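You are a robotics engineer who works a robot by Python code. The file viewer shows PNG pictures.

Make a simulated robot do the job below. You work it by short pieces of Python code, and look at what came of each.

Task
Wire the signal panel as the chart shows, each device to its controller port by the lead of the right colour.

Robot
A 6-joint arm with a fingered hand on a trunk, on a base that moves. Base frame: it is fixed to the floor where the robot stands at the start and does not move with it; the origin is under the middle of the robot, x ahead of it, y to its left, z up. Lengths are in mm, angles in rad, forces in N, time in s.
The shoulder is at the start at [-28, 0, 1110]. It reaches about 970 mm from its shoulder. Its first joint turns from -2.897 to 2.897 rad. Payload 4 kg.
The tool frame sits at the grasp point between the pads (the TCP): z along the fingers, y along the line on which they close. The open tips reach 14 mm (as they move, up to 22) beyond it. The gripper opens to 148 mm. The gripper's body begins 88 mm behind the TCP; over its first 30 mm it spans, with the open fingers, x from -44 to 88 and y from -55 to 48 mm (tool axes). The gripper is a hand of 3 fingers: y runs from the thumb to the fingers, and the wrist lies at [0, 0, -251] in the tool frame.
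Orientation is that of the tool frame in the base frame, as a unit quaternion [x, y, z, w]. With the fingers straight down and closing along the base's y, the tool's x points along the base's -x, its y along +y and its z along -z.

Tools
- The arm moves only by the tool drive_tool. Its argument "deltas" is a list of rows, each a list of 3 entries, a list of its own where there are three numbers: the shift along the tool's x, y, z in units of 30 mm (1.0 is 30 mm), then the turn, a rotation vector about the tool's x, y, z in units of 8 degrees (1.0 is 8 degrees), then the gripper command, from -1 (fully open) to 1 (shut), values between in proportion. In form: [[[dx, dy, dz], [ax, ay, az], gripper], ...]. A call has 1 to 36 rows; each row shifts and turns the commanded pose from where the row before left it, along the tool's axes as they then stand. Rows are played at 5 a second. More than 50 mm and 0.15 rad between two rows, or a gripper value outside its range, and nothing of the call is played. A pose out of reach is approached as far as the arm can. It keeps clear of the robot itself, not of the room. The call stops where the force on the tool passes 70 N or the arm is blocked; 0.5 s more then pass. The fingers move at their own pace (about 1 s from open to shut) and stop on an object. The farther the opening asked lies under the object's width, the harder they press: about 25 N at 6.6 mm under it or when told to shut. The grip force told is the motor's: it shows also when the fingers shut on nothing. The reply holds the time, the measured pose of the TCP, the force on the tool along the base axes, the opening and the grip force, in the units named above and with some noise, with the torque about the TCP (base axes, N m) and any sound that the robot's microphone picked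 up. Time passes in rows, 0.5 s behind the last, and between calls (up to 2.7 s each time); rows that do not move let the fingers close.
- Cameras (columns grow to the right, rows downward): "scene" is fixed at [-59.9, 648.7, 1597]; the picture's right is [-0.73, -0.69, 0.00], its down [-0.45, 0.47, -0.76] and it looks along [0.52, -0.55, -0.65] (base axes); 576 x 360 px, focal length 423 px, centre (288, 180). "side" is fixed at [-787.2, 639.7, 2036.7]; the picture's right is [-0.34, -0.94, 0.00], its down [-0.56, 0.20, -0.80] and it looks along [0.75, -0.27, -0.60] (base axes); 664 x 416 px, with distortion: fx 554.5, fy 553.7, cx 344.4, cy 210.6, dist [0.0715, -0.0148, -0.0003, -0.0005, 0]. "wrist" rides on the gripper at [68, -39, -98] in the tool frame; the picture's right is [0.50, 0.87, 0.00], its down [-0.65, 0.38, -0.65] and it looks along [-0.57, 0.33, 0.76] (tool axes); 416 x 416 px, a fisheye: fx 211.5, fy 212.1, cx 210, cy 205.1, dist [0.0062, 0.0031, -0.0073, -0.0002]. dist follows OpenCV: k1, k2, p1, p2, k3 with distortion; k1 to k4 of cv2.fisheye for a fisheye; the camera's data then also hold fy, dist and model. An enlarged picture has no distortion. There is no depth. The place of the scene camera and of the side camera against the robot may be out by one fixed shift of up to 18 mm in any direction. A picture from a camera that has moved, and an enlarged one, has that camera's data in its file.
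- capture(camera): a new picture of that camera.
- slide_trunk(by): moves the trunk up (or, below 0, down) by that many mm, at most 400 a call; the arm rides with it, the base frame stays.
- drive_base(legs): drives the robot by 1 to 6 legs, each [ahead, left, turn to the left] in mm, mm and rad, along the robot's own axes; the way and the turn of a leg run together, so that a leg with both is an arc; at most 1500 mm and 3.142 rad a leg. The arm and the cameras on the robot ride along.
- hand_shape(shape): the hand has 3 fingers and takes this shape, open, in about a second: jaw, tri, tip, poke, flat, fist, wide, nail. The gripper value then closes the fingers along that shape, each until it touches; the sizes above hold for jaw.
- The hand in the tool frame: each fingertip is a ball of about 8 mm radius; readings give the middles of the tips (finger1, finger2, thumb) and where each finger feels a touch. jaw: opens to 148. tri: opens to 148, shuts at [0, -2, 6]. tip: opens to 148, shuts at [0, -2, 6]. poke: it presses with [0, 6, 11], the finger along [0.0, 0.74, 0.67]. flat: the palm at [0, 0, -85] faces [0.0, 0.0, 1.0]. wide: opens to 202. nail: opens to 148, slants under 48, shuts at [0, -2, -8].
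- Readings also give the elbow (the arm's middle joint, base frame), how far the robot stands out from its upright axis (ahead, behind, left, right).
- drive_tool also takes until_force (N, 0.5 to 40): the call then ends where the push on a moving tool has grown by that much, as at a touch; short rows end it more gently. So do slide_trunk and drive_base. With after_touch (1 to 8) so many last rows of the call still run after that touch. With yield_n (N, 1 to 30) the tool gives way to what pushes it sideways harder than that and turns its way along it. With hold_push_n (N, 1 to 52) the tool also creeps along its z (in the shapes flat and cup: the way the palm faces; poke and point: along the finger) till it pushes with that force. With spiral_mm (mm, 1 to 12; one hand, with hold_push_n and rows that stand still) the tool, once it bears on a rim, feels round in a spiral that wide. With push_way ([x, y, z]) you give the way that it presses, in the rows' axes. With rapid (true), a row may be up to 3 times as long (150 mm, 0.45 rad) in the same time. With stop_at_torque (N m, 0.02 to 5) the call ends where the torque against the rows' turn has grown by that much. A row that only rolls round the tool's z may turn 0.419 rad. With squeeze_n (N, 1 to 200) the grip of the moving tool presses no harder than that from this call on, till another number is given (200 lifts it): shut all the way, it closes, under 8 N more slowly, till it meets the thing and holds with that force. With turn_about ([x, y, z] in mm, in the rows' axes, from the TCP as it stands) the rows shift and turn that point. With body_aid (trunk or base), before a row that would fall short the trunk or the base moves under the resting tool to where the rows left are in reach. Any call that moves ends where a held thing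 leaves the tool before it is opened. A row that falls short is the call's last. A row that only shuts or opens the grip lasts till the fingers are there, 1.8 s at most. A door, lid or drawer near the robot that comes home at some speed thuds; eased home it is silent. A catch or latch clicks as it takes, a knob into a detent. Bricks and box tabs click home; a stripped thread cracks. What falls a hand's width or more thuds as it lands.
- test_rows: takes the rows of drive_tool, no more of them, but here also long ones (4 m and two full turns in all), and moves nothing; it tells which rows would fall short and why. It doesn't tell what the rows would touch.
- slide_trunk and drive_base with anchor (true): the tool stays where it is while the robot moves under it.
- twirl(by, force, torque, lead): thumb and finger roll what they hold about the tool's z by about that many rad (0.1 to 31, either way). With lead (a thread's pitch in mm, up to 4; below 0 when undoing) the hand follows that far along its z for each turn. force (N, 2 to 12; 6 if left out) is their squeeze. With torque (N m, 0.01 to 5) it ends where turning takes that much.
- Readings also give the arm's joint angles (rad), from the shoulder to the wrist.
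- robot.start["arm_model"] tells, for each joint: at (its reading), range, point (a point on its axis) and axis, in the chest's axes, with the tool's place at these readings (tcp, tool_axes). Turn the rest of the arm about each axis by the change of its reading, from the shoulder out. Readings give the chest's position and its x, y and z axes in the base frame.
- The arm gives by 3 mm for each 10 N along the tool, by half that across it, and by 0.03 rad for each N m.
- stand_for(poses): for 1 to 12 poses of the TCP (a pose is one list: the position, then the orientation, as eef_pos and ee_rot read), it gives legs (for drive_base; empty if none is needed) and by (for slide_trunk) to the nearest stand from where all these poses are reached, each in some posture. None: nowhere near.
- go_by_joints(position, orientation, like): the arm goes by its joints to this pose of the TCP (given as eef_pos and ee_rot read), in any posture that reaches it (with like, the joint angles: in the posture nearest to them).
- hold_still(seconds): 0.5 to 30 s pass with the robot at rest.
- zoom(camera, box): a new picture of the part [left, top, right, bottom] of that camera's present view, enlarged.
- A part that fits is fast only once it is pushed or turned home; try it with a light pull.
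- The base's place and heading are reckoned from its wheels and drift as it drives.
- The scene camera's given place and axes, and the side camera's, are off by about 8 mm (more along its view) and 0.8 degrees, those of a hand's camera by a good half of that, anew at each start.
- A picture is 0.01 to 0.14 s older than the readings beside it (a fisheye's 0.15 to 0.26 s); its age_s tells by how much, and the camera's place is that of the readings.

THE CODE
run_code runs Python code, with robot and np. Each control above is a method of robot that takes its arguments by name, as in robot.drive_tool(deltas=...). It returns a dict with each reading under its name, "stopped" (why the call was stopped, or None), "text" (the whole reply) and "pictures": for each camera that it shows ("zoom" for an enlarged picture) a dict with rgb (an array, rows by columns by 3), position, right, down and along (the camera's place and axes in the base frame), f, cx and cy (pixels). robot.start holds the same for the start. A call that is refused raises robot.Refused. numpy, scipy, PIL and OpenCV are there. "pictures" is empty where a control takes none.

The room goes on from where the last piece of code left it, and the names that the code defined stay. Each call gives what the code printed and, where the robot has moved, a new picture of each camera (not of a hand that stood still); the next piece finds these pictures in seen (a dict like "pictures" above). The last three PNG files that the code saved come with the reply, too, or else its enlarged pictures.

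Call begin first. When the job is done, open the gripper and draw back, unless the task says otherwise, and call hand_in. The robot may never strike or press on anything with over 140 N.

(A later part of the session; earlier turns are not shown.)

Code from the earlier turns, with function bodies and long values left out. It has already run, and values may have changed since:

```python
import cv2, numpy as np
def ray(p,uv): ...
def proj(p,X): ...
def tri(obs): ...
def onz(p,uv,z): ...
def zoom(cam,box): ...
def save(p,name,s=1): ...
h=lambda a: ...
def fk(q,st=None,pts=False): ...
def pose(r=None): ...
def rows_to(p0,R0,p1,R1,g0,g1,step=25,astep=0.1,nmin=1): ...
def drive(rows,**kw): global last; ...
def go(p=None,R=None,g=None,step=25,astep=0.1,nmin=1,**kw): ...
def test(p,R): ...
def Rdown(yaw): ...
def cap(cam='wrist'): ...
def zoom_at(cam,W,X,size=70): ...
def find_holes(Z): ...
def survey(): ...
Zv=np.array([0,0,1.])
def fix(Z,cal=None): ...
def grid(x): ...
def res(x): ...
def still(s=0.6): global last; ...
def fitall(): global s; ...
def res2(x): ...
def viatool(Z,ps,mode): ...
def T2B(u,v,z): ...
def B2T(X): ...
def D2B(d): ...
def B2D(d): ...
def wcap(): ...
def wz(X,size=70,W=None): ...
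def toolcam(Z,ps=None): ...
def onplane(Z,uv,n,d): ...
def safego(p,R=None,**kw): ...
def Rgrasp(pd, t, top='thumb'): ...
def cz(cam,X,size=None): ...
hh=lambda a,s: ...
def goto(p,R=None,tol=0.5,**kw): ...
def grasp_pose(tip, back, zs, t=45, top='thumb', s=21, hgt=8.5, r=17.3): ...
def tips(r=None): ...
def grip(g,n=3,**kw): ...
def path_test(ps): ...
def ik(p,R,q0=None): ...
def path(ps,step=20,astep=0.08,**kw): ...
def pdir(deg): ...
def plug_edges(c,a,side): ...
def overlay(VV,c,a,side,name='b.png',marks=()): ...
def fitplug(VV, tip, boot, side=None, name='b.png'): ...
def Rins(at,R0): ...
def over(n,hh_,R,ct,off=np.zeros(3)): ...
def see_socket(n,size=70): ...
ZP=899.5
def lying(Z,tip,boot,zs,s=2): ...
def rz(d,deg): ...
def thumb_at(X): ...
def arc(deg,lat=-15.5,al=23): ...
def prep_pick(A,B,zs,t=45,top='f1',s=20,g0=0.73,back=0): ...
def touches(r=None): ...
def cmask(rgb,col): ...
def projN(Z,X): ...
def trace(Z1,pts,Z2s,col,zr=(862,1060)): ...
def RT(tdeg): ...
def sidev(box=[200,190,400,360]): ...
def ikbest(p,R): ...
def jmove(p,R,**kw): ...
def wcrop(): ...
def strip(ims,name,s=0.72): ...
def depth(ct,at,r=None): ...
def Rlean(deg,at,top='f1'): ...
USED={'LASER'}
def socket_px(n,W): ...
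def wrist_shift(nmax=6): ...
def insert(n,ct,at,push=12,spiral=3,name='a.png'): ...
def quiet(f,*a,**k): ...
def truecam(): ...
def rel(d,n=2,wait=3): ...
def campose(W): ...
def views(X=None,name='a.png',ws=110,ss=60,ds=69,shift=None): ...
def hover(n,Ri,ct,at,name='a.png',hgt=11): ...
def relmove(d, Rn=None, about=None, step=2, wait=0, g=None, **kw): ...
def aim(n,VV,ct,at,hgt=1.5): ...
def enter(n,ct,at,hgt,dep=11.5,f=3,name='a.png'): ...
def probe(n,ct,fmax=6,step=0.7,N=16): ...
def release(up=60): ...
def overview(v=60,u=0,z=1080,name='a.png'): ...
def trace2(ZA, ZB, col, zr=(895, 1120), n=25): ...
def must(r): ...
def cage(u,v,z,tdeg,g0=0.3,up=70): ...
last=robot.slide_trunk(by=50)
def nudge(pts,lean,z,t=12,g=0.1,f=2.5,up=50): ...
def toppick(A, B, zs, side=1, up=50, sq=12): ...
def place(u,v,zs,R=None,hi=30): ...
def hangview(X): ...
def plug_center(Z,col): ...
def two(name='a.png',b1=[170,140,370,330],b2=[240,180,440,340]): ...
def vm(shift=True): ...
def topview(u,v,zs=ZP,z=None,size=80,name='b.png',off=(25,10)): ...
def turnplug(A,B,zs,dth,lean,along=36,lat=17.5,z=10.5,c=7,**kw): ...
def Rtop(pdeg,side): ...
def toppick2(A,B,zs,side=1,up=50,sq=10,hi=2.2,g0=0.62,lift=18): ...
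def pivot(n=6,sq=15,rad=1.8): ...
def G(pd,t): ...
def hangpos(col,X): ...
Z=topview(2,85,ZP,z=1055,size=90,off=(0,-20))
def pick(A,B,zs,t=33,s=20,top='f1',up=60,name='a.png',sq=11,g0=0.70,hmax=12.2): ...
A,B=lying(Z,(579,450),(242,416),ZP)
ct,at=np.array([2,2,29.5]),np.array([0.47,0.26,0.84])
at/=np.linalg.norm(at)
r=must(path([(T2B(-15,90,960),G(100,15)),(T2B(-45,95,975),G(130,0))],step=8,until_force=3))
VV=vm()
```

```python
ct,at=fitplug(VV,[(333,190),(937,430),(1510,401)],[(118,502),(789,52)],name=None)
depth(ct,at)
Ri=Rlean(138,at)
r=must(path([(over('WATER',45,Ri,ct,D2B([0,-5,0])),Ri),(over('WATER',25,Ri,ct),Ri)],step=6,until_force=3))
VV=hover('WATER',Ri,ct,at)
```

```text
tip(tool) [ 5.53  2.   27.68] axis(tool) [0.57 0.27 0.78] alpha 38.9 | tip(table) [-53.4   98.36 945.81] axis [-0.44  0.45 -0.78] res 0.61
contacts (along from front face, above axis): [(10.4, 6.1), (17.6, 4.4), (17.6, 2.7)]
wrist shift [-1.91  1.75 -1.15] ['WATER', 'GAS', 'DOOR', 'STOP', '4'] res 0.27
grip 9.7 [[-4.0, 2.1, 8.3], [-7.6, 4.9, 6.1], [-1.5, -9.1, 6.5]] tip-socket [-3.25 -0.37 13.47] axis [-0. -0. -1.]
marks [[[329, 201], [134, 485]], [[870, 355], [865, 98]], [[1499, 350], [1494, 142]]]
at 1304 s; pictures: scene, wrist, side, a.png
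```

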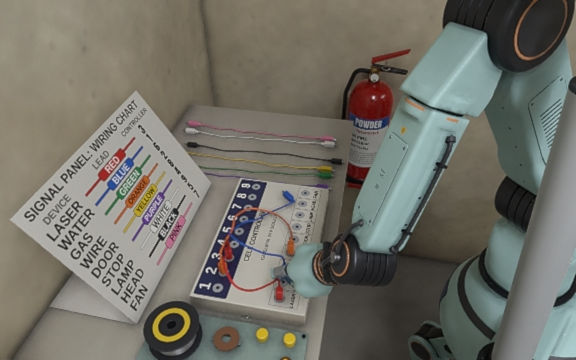

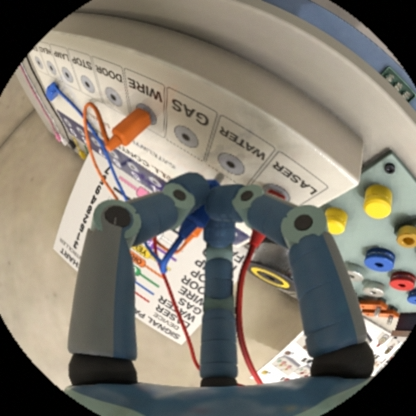

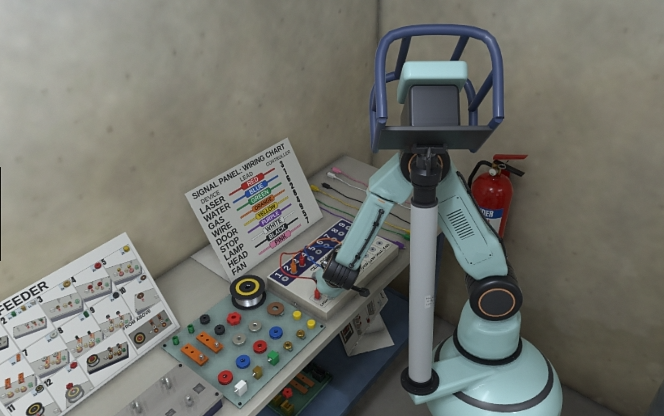

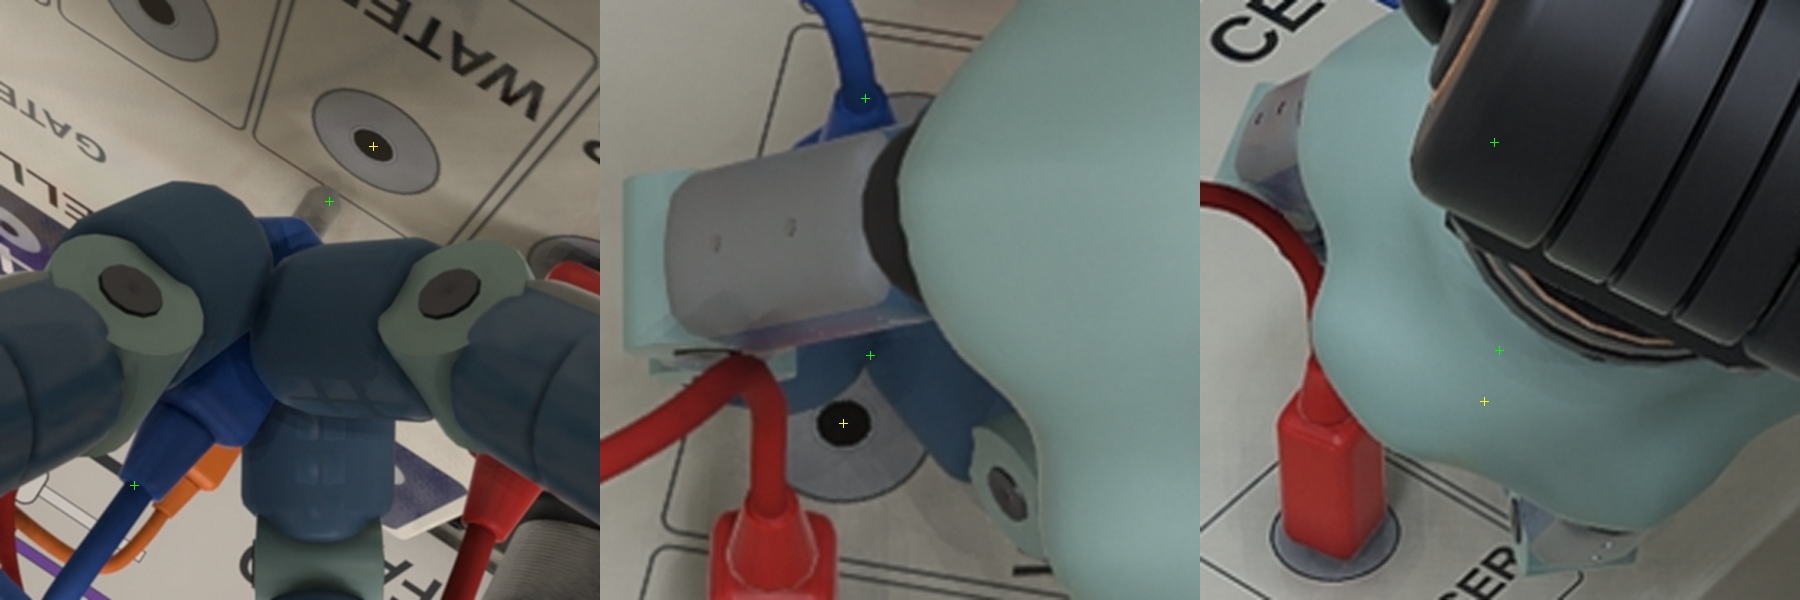

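```python
ct,at=fitplug(VV,[(323,204)],[(142,489),(862,98)],name=None); depth(ct,at)
hg=aim('WATER',VV,ct,at)
VV=enter('WATER',ct,at,hg)
```

```text
tip(tool) [ 4.08  1.94 28.83] axis(tool) [0.54 0.25 0.81] alpha 36.3 | tip(table) [-64.37 113.68 912.79] axis [ 0.03 -0.03 -1.  ] res 0.81
contacts (along from front face, above axis): [(13.3, 6.7), (16.3, 6.7), (16.3, 4.6)]
wrist shift [-0.73  1.68  0.23] ['WATER', 'GAS', 'DOOR', '4'] res 0.17
tip-socket [0.57 0.06 4.19]
STOPPED: stopped in row 8: the force on the tool changed by as much as was asked; the commanded pose now lies on the row's line, as far along as the tool got
wrist shift [-0.96  2.46 -0.47] ['GAS', 'DOOR'] res 0.09
tip-socket [-0.48  0.39 -0.56] force [0.07 0.5  0.42] None None 10.3 [[-4.1, 2.7, 9.0], [-7.3, 3.8, 6.1], [-1.5, -8.7, 5.9]]
at 1309 s; pictures: scene, wrist, side, a.png
```

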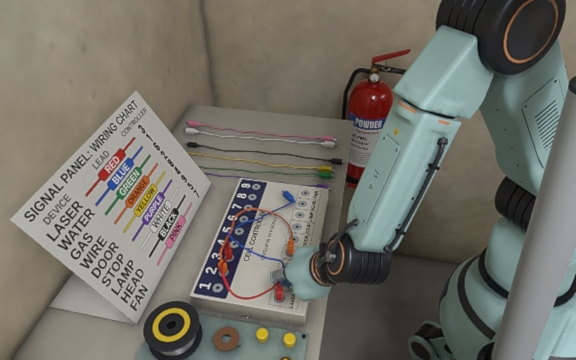

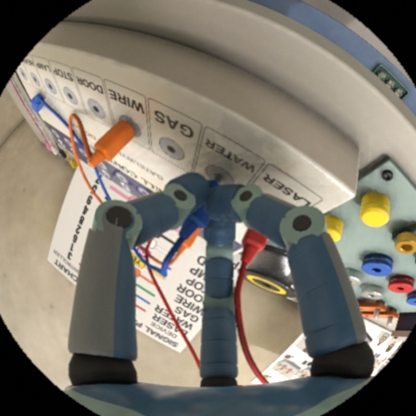

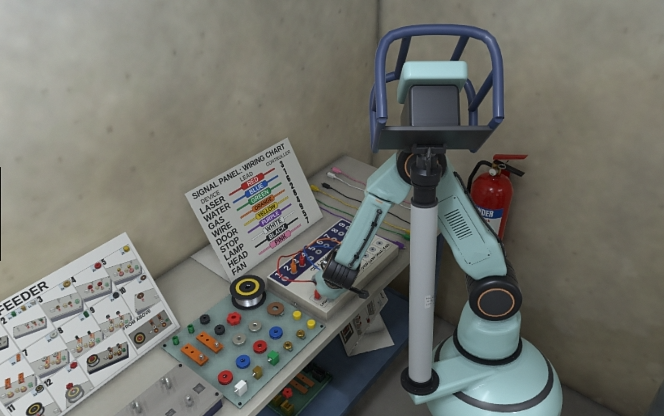

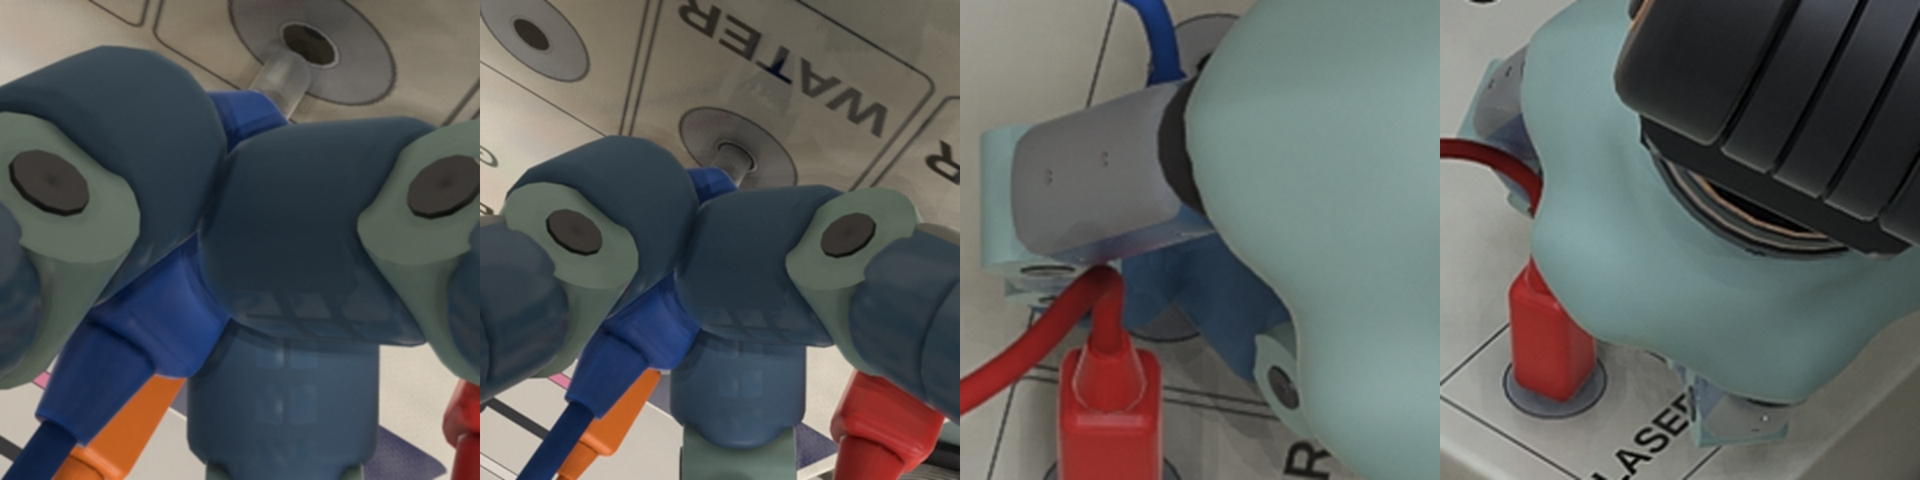

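```python
def home(first=4,fmax=14,N=20,sq=16,step=0.9):
    z0=pose()[0][2]; hd=None
    r=relmove(-Zv*first,step=1.0,wait=2,squeeze_n=sq); F=B2D(np.array(r['mean force'])); print('first',round(r['eef_pos'][2]-z0,1),F,r.get('heard'),r['grasp_force'],r.get('touch'))
    for i in range(N):
        if F[2]>fmax or r['stopped'] or r.get('heard'): break
        r=relmove(-Zv*step,wait=2); F=B2D(np.array(r['mean force']))
        print(i,round(r['eef_pos'][2]-z0,1),F,r.get('heard'),r['grasp_force'],r.get('touch'))
        if r['eef_pos'][2]-z0<-12: break
    save(wcrop(),'a.png',1.5); return r.get('heard')
hd=home()
```

```text
first -1.1 [-1.91  1.93  4.72] None 16.3 [[-3.3, 1.5, 8.9], [-7.6, 4.6, 6.1], [-2.1, -7.9, 5.5]]
0 -2.2 [-2.11  1.77  5.65] None 15.5 [[-3.2, 1.0, 10.0], [-7.8, 4.9, 6.0], [-1.7, -8.4, 6.3]]
1 -2.7 [-2.59  1.96  6.87] None 15.6 [[-3.5, 1.1, 9.4], [-7.9, 4.7, 5.4], [-2.5, -8.0, 5.8]]
2 -3.0 [-2.44  2.38  7.4 ] None 16.0 [[-3.3, 0.8, 8.6], [-8.0, 6.3, 5.8], [-2.5, -8.2, 6.1]]
3 -3.7 [-3.41  1.52  8.46] None 16.0 [[-3.9, 0.6, 9.0], [-7.6, 5.0, 5.6], [-1.7, -7.5, 5.6]]
4 -3.7 [-3.18  1.23 10.17] None 15.9 [[-2.6, 1.1, 9.3], [-7.9, 5.2, 6.5], [-2.7, -8.3, 6.1]]
5 -5.1 [-2.94  2.36 11.4 ] None 16.3 [[-3.3, 1.5, 9.4], [-7.5, 5.8, 5.8], [-1.8, -8.7, 6.2]]
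6 -5.8 [-2.46  2.27  9.27] None 15.9 [[-2.8, 0.8, 9.1], [-8.7, 5.0, 6.3], [-1.5, -7.2, 6.1]]
7 -6.3 [-2.63  2.13  9.7 ] None 15.9 [[-3.2, 1.2, 8.0], [-7.5, 4.8, 6.6], [-2.3, -8.2, 5.4]]
8 -6.5 [-1.86  1.72 10.63] snap 16.3 [[-4.1, 0.9, 9.3], [-7.7, 5.4, 5.9], [-2.8, -7.5, 6.2]]
at 1316 s; pictures: scene, wrist, side, a.png
```

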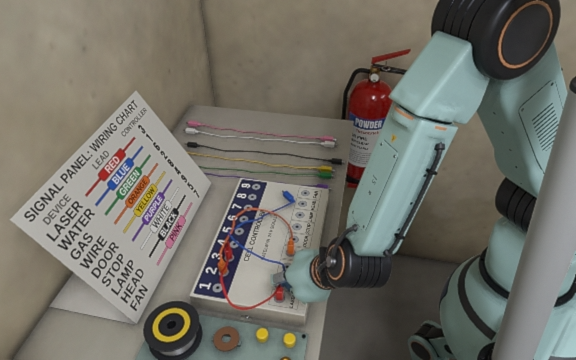

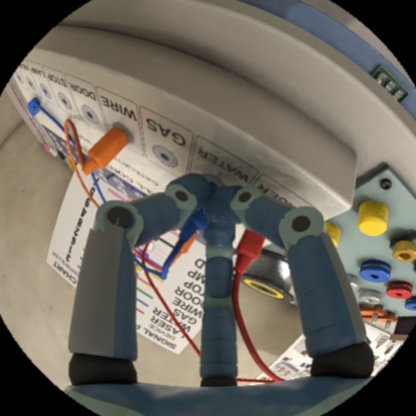

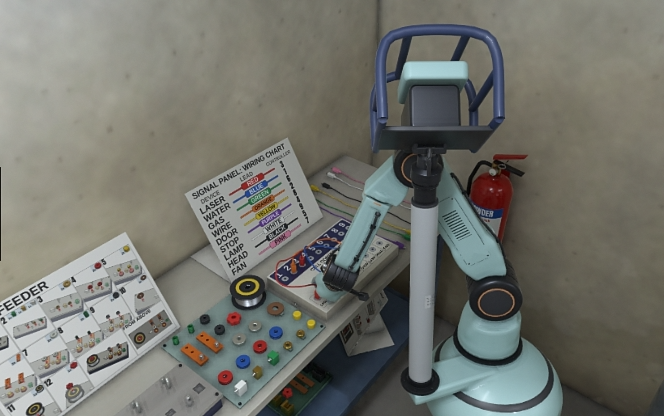

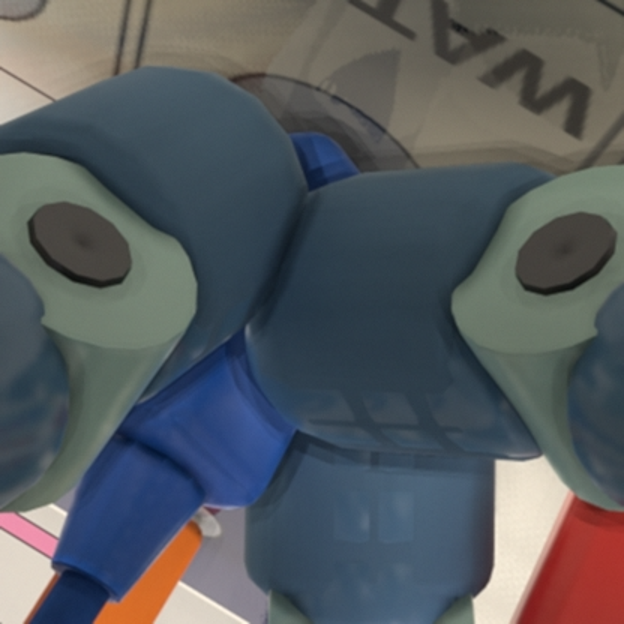

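```python
def leave(dg,z=1130,up=35):
    release(up=up); p,R=pose(); d=pdir(dg)
    r=path([(p+d*18+Zv*45,G(dg,-25)),(np.r_[(p+d*22)[:2],z],G(dg,-5))],step=8,until_force=2.5)
    print(r.get('heard'),r.get('touch')); return r
USED.add('WATER')
r=leave(138)
if not r['stopped']:
    OZ,OD=overview(v=-30,u=0,z=1120)
    W=wcap(); Z=wz(T2B(-25,-120,906),70,W); save(Z,'b.png',2)
```

```text
eased [-2.69, -0.01, 2.75] None
0.1 [[12.6, 8.5, 3.0], [-17.2, 9.5, 5.9], [0.2, -19.1, 5.8]] [[20.0, 6.7, 10.8], None, None] [1.44, -0.6, 5.17] None
[[26.2, 11.6, 12.6], None, None] None
None None
None None
at 1336 s; pictures: scene, wrist, side, a.png, b.png
```

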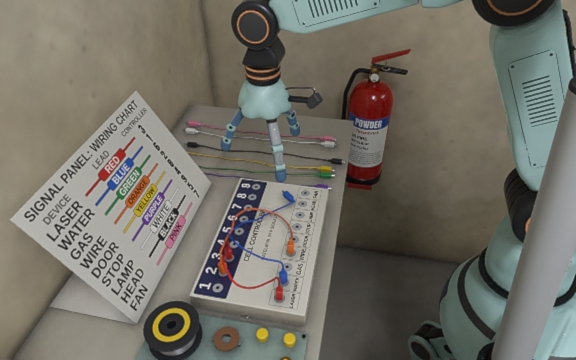

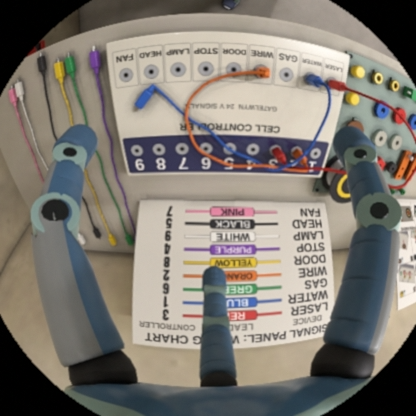

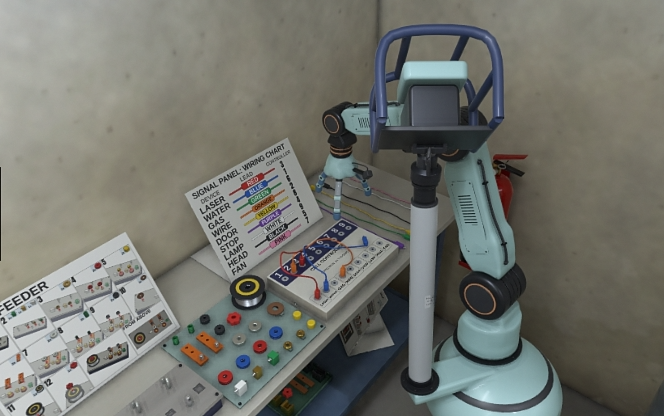

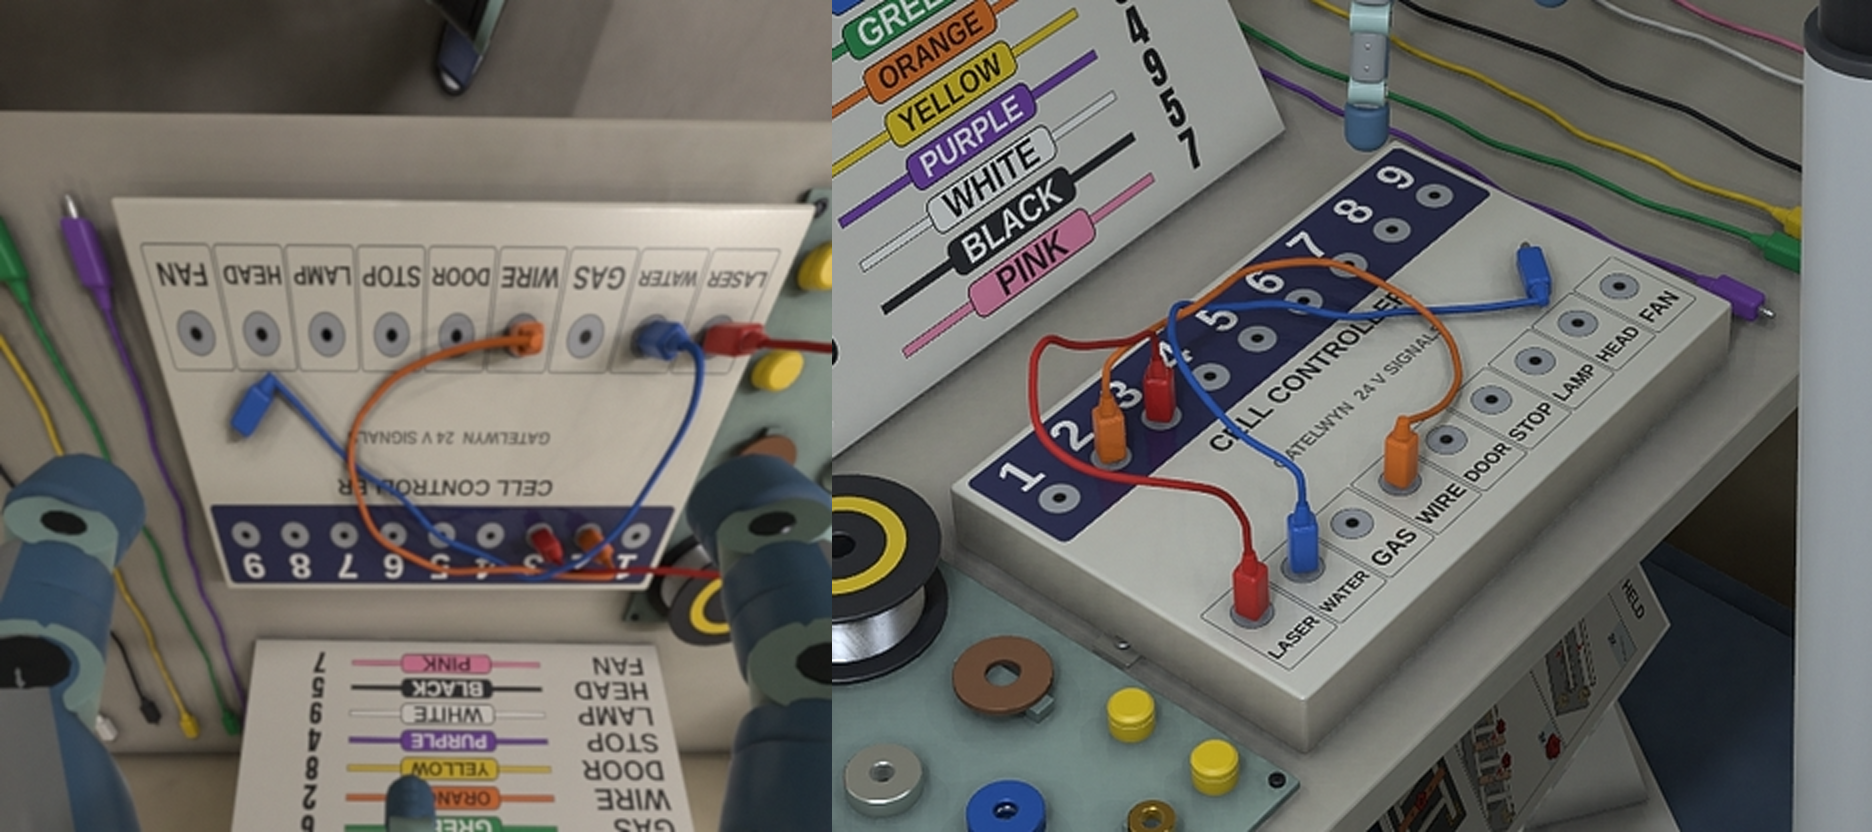

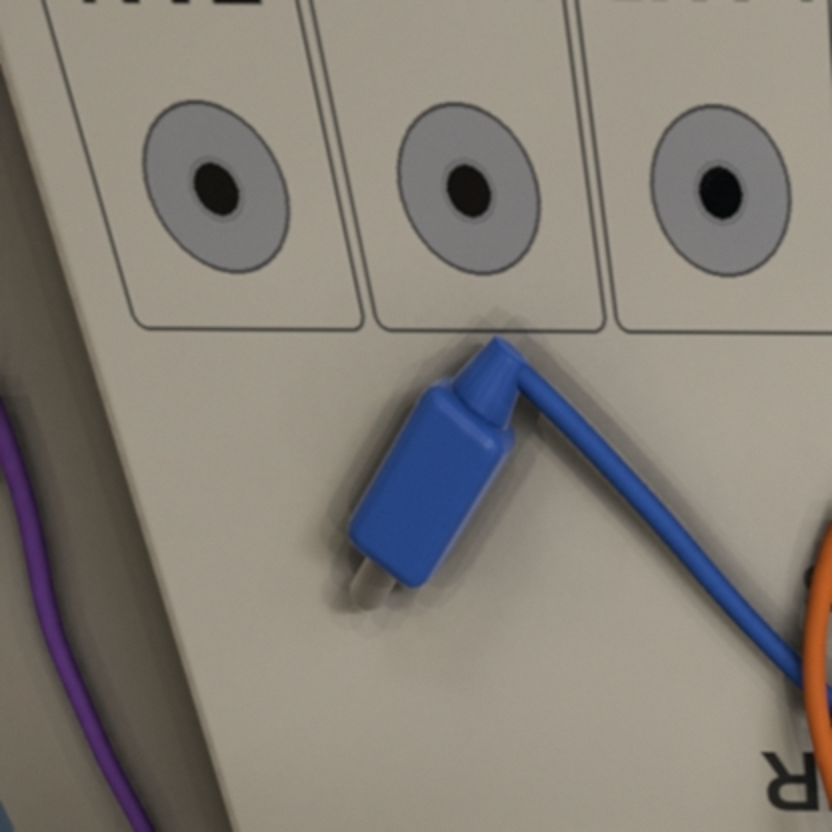

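```python
A,B=lying(Z,(361,606),(510,349),ZP)
pg,Rg=grasp_pose(A,B,ZP,t=33,top='f1',s=20,hgt=9,r=18.5); print(ikbest(pg,Rg),ikbest(pg+Zv*60,Rg))
Z=topview(-20,-122,ZP,z=1040,size=80,off=(20,0))
```

```text
tip [  -6.65 -142.43  906.3 ] boot [ -43.79 -110.03  906.3 ] len 49.3 dir -41.1
(array([-0.41,  0.33,  0.  ,  2.27,  1.28, -0.36,  0.23]), np.float64(0.0)) (array([-0.42,  0.18,  0.  ,  2.25,  1.76, -0.36, -0.26]), np.float64(0.0))
at 1340 s; pictures: scene, wrist, side, b.png
```

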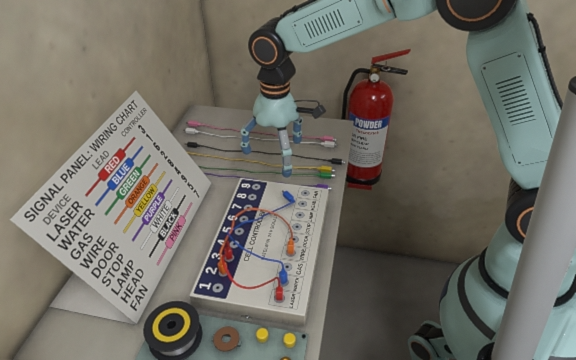

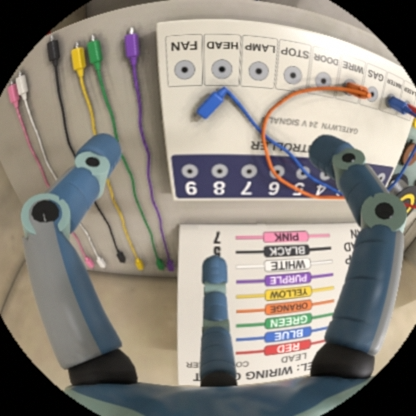

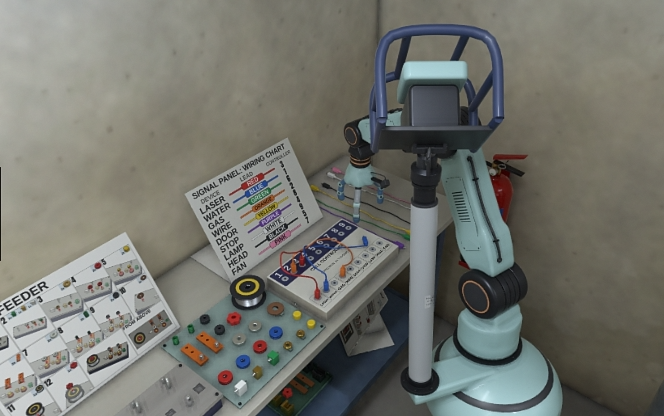

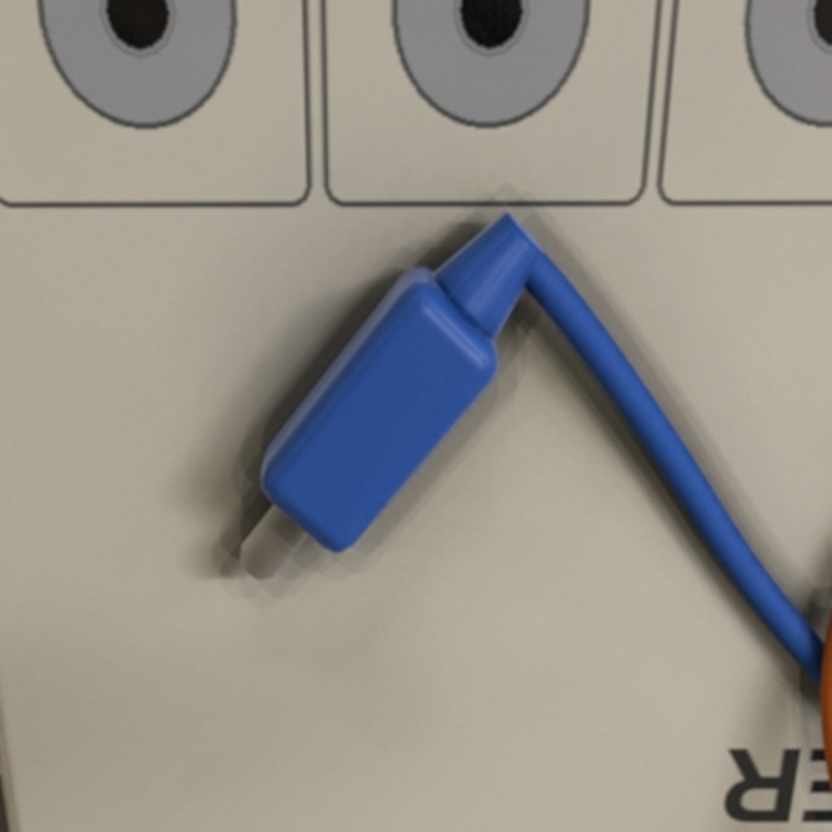

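```python
A,B=lying(Z,(250,574),(524,234),ZP)
Rt=toppick2(A,B,ZP,side=-1,hi=0.5,lift=16,sq=10)
def turnplace(u,v,zs,pds,side,hi=14):
    p0,R0=pose(); n=len(pds); ps=[]
    for i,d in enumerate(pds):
        Rn=Rtop(d,side); pn=T2B(u,v,zs+15)+Rn[:,1]*5.5
        ps.append((p0+(pn+Zv*hi-p0)*(i+1)/n,Rn))
    r=must(path(ps,step=8,astep=0.08)); print(r['grasp_force'],r.get('touch'))
    r=go(pn-Zv*3,Rn,step=2,until_force=1.8); print(tips()[:,2]-zs)
    drive([[[0,0,0],[0,0,0],0.6]]*4); relmove(Zv*50,step=8,until_force=3)
if last['grip_width']>8:
    turnplace(-8,-128,ZP,[-90,-135,-178],-1)
    Z=topview(-8,-128,ZP,z=1040,size=90,off=(20,0),name='c.png')
```

```text
tip [  -6.96 -142.8   906.3 ] boot [ -44.1 -110.2  906.3] len 49.4 dir -41.3
ik [-0.28  0.45  0.    1.83 -0.06  0.71 -1.1 ] 0.0
STOPPED: stopped in row 11: the force on the tool changed by as much as was asked; the commanded pose now lies on the row's line, as far along as the tool got
down [12.1  11.86 12.84] []
[11.2  10.96 11.94]
9.9 [[5.3, 8.3, 2.5], [-6.9, 7.9, 4.3], [0.1, -15.9, 6.7]] [[4.4, 2.9, 5.8], [-6.8, 4.1, 4.1], [-0.7, -12.2, 6.2]]
10.0 [[5.3, 8.3, 2.5], [-6.9, 7.9, 4.3], [0.1, -15.9, 6.7]] [[4.8, 3.4, 6.1], [-7.3, 4.0, 3.8], [0.4, -11.4, 6.4]]
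9.7 [[5.4, 3.6, 5.8], [-6.5, 2.7, 4.7], [-0.2, -11.7, 6.2]]
STOPPED: stopped in row 8: the force on the tool changed by as much as was asked; the commanded pose now lies on the row's line, as far along as the tool got
[15.19 14.04 12.59]
at 1373 s; pictures: scene, wrist, side, b.png, c.png
```

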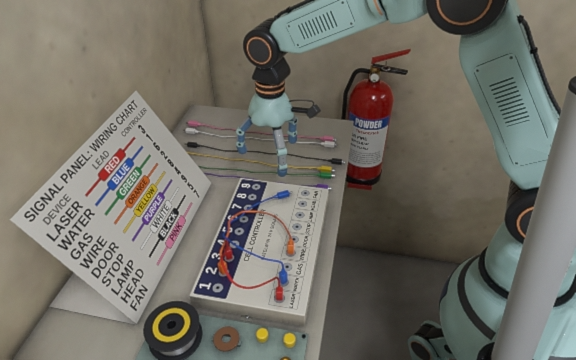

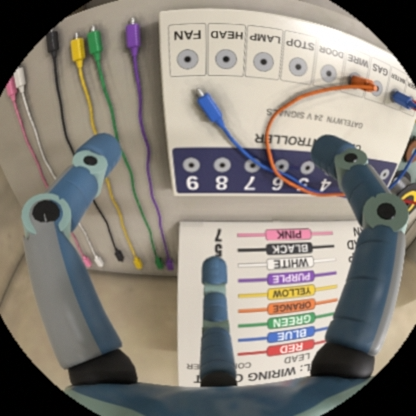

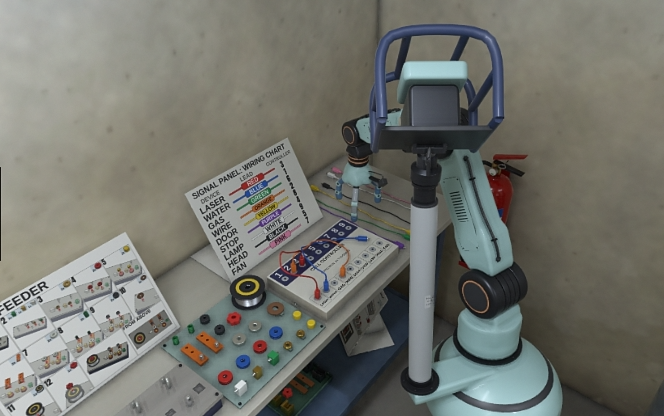

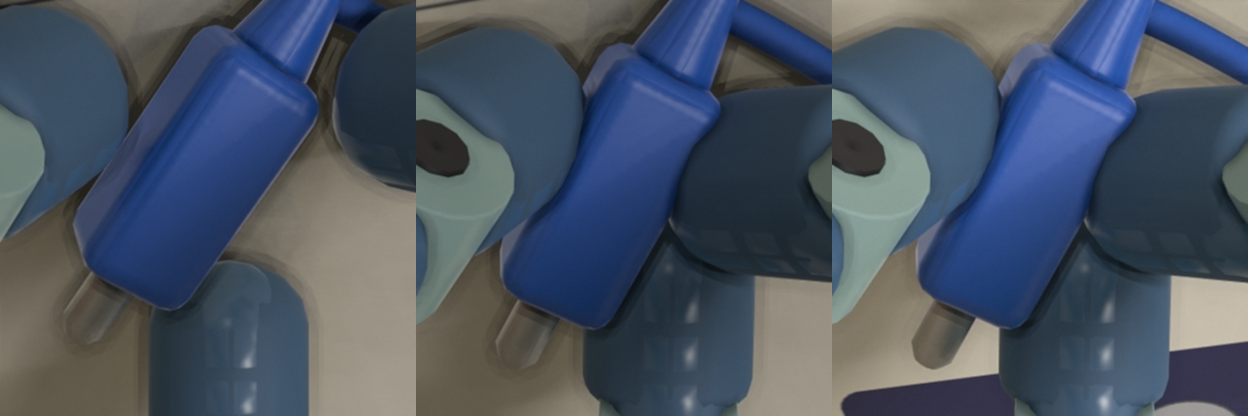

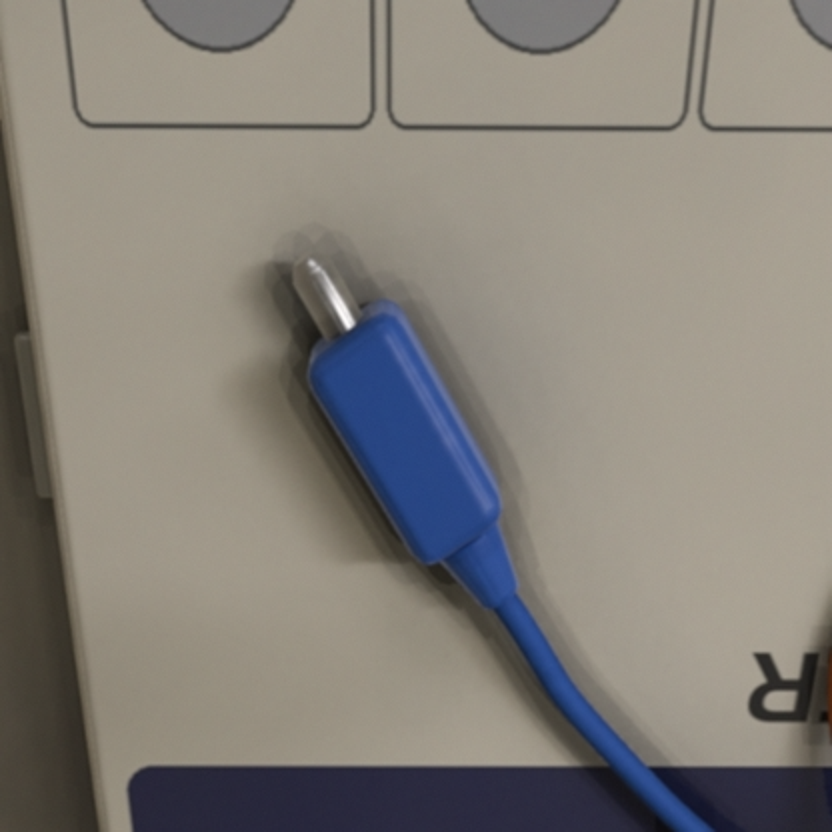

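```python
A,B=lying(Z,(303,260),(502,603),ZP)
pg,Rg=grasp_pose(A,B,ZP,t=33,top='f1',s=20,hgt=9,r=18.5)
drive([[[0,0,0],[0,0,0],0.55]]*5)
must(path([(pg+Zv*110,G(160,15)),(pg+Zv*70,Rg)],step=14,astep=0.11))
pick(A,B,ZP,t=33,s=20,sq=11,up=50)
ps=[(T2B(50,-125,945),G(-165,15)),(T2B(110,-85,990),G(170,0)),(T2B(118,-10,1050),G(140,-3))]
r=must(path(ps,step=10,until_force=3)); print(r['grasp_force'],r['fingertips'],r.get('touch'))
two('b.png')
```

```text
tip [ -32.59 -142.49  906.3 ] boot [   9.48 -115.87  906.3 ] len 49.8 dir -147.7
ik [-0.44  0.76  0.    1.37 -0.42  1.37 -2.59] 0.0
STOPPED: stopped in row 11: the force on the tool changed by as much as was asked; the commanded pose now lies on the row's line, as far along as the tool got
down [25.04 10.85  9.17] [None, None, array([  -0.5, -140.8,  899.6])] [-0.9, 0.4, 0.8]
pinch 3.1 [np.float64(13.2), np.float64(12.2), np.float64(11.8)]
held 10.6 [[8.8, 4.8, 6.1], [-11.5, 9.0, 4.3], [0.1, -13.7, 4.3]] [[4.6, 7.4, 14.3], [-8.6, 3.4, 5.1], [-3.2, -7.8, 4.9]]
11.1 [[8.0, 4.9, 5.6], [-11.8, 8.0, 5.2], [0.1, -13.7, 4.3]] [[5.0, 4.7, 14.4], [-8.9, 4.2, 5.4], [-3.1, -7.8, 5.0]]
at 1401 s; pictures: scene, wrist, side, a.png, b.png
```

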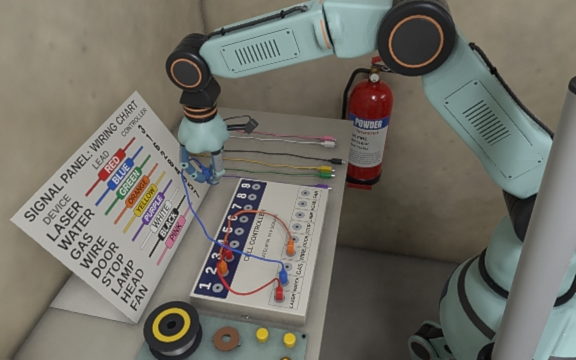

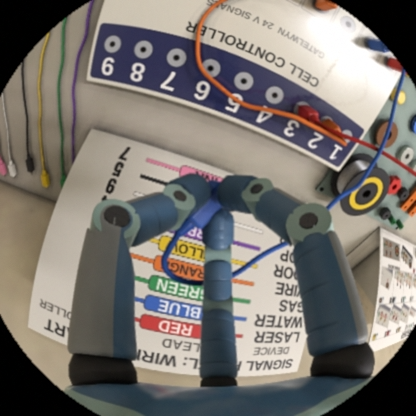

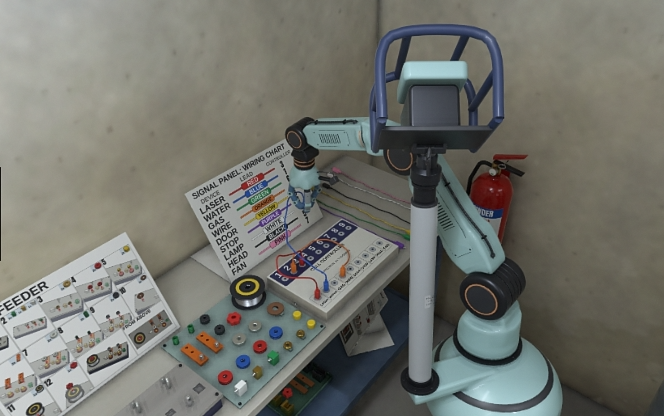

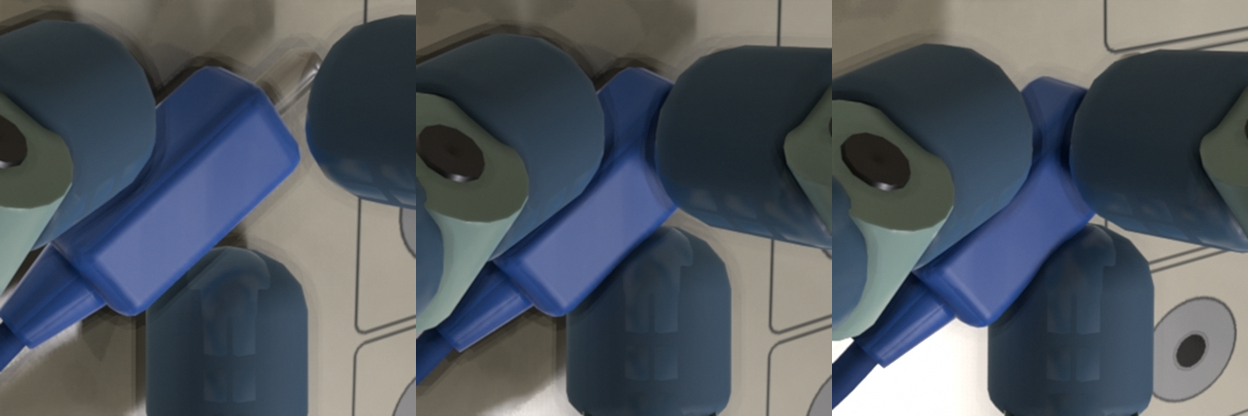

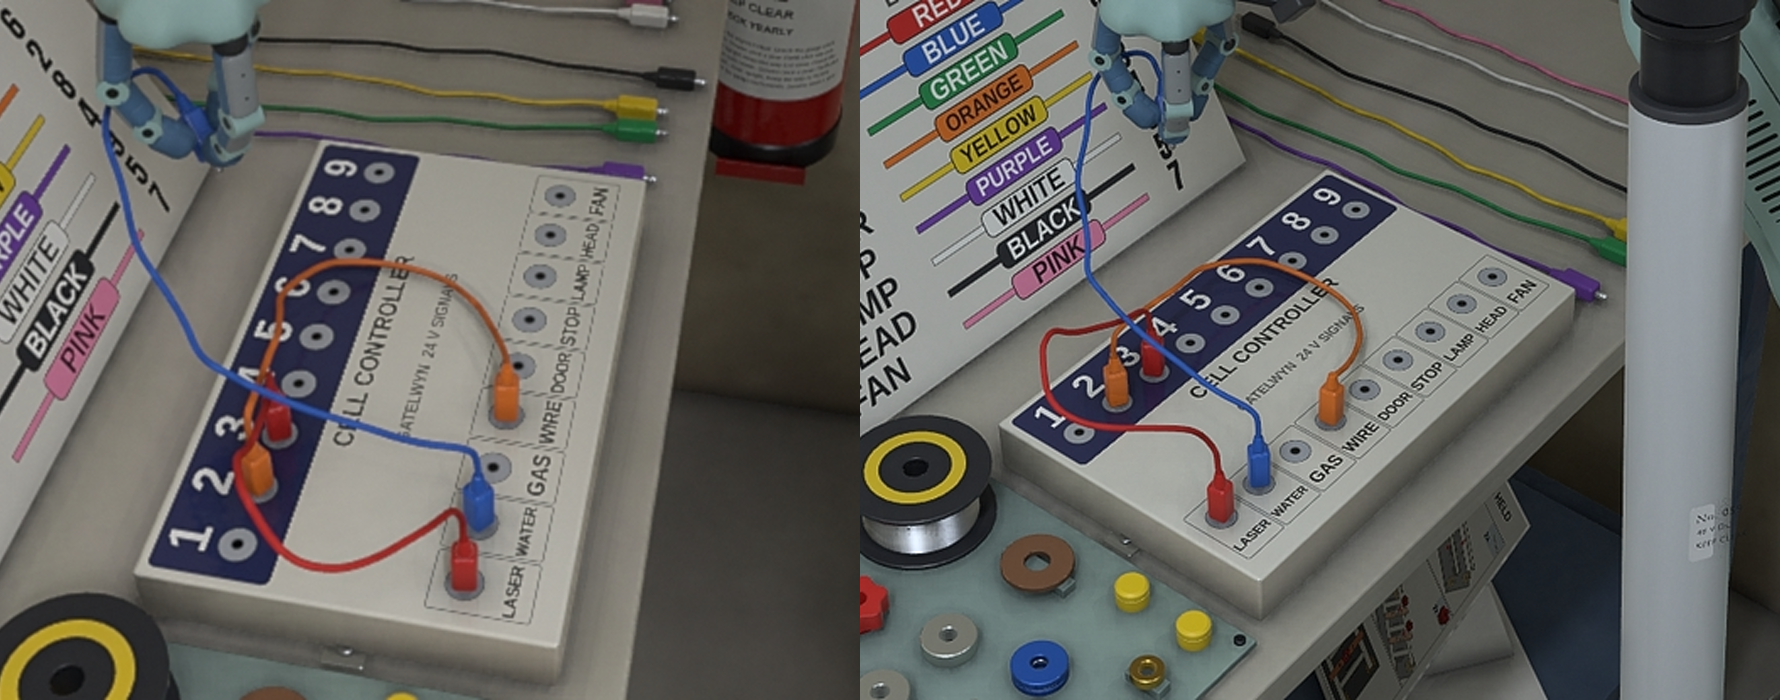

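```python
ps=[(T2B(100,50,1130),G(120,-5)),(T2B(75,125,1185),G(90,-5)),(T2B(70,140,1185),G(60,-5))]
r=must(path(ps,step=10,until_force=2.5)); print(r['grasp_force'],r['fingertips'],r.get('touch'))
two('b.png',b1=[130,110,370,330],b2=[220,140,440,330])
```

```text
11.3 [[8.6, 3.9, 5.7], [-11.8, 8.0, 5.2], [0.1, -13.7, 4.3]] [[4.8, 3.7, 13.5], [-8.9, 2.7, 4.9], [-3.1, -8.7, 5.1]]
at 1410 s; pictures: scene, wrist, side, b.png
```

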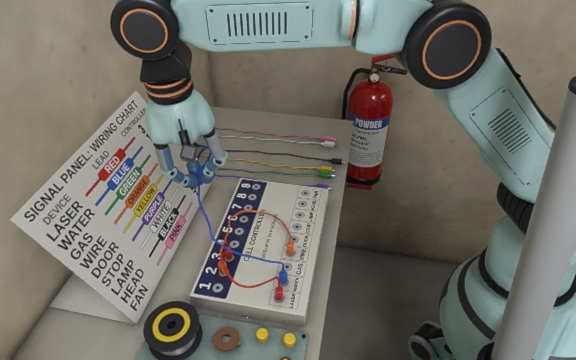

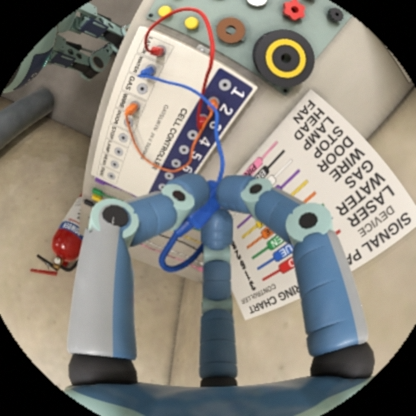

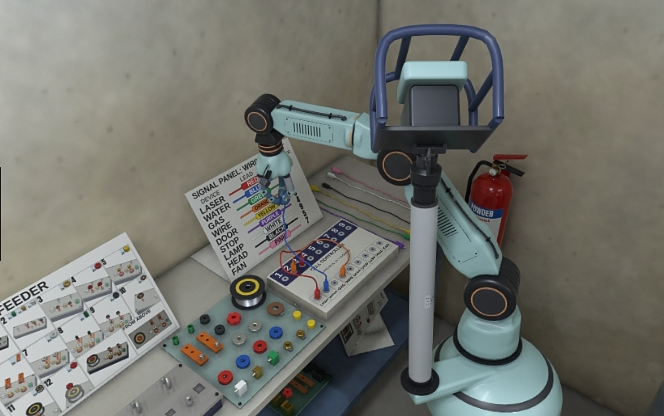

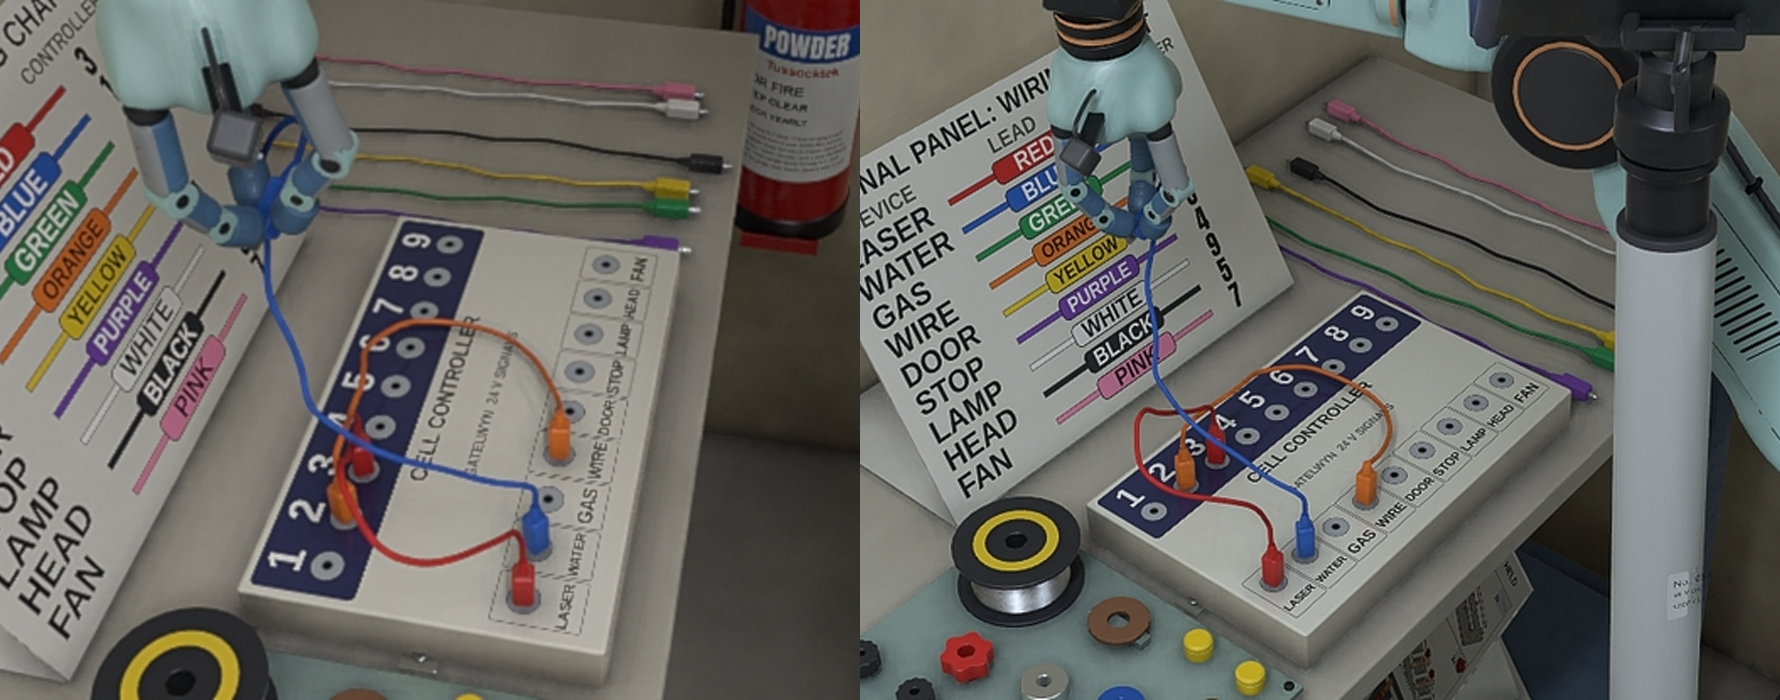

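```python
ps=[(T2B(95,185,1130),G(55,-5)),(T2B(98,185,1060),G(65,-3))]
r=must(path(ps,step=10,until_force=2.5)); print(r['grasp_force'],r['fingertips'],r.get('touch'))
two('b.png',b1=[130,130,370,350],b2=[220,160,440,350])
```

```text
10.8 [[8.6, 3.9, 5.7], [-11.8, 8.0, 5.2], [0.1, -13.7, 4.3]] [[4.9, 4.1, 14.0], [-9.3, 2.6, 4.7], [-2.3, -9.1, 5.2]]
at 1417 s; pictures: scene, wrist, side, b.png
```

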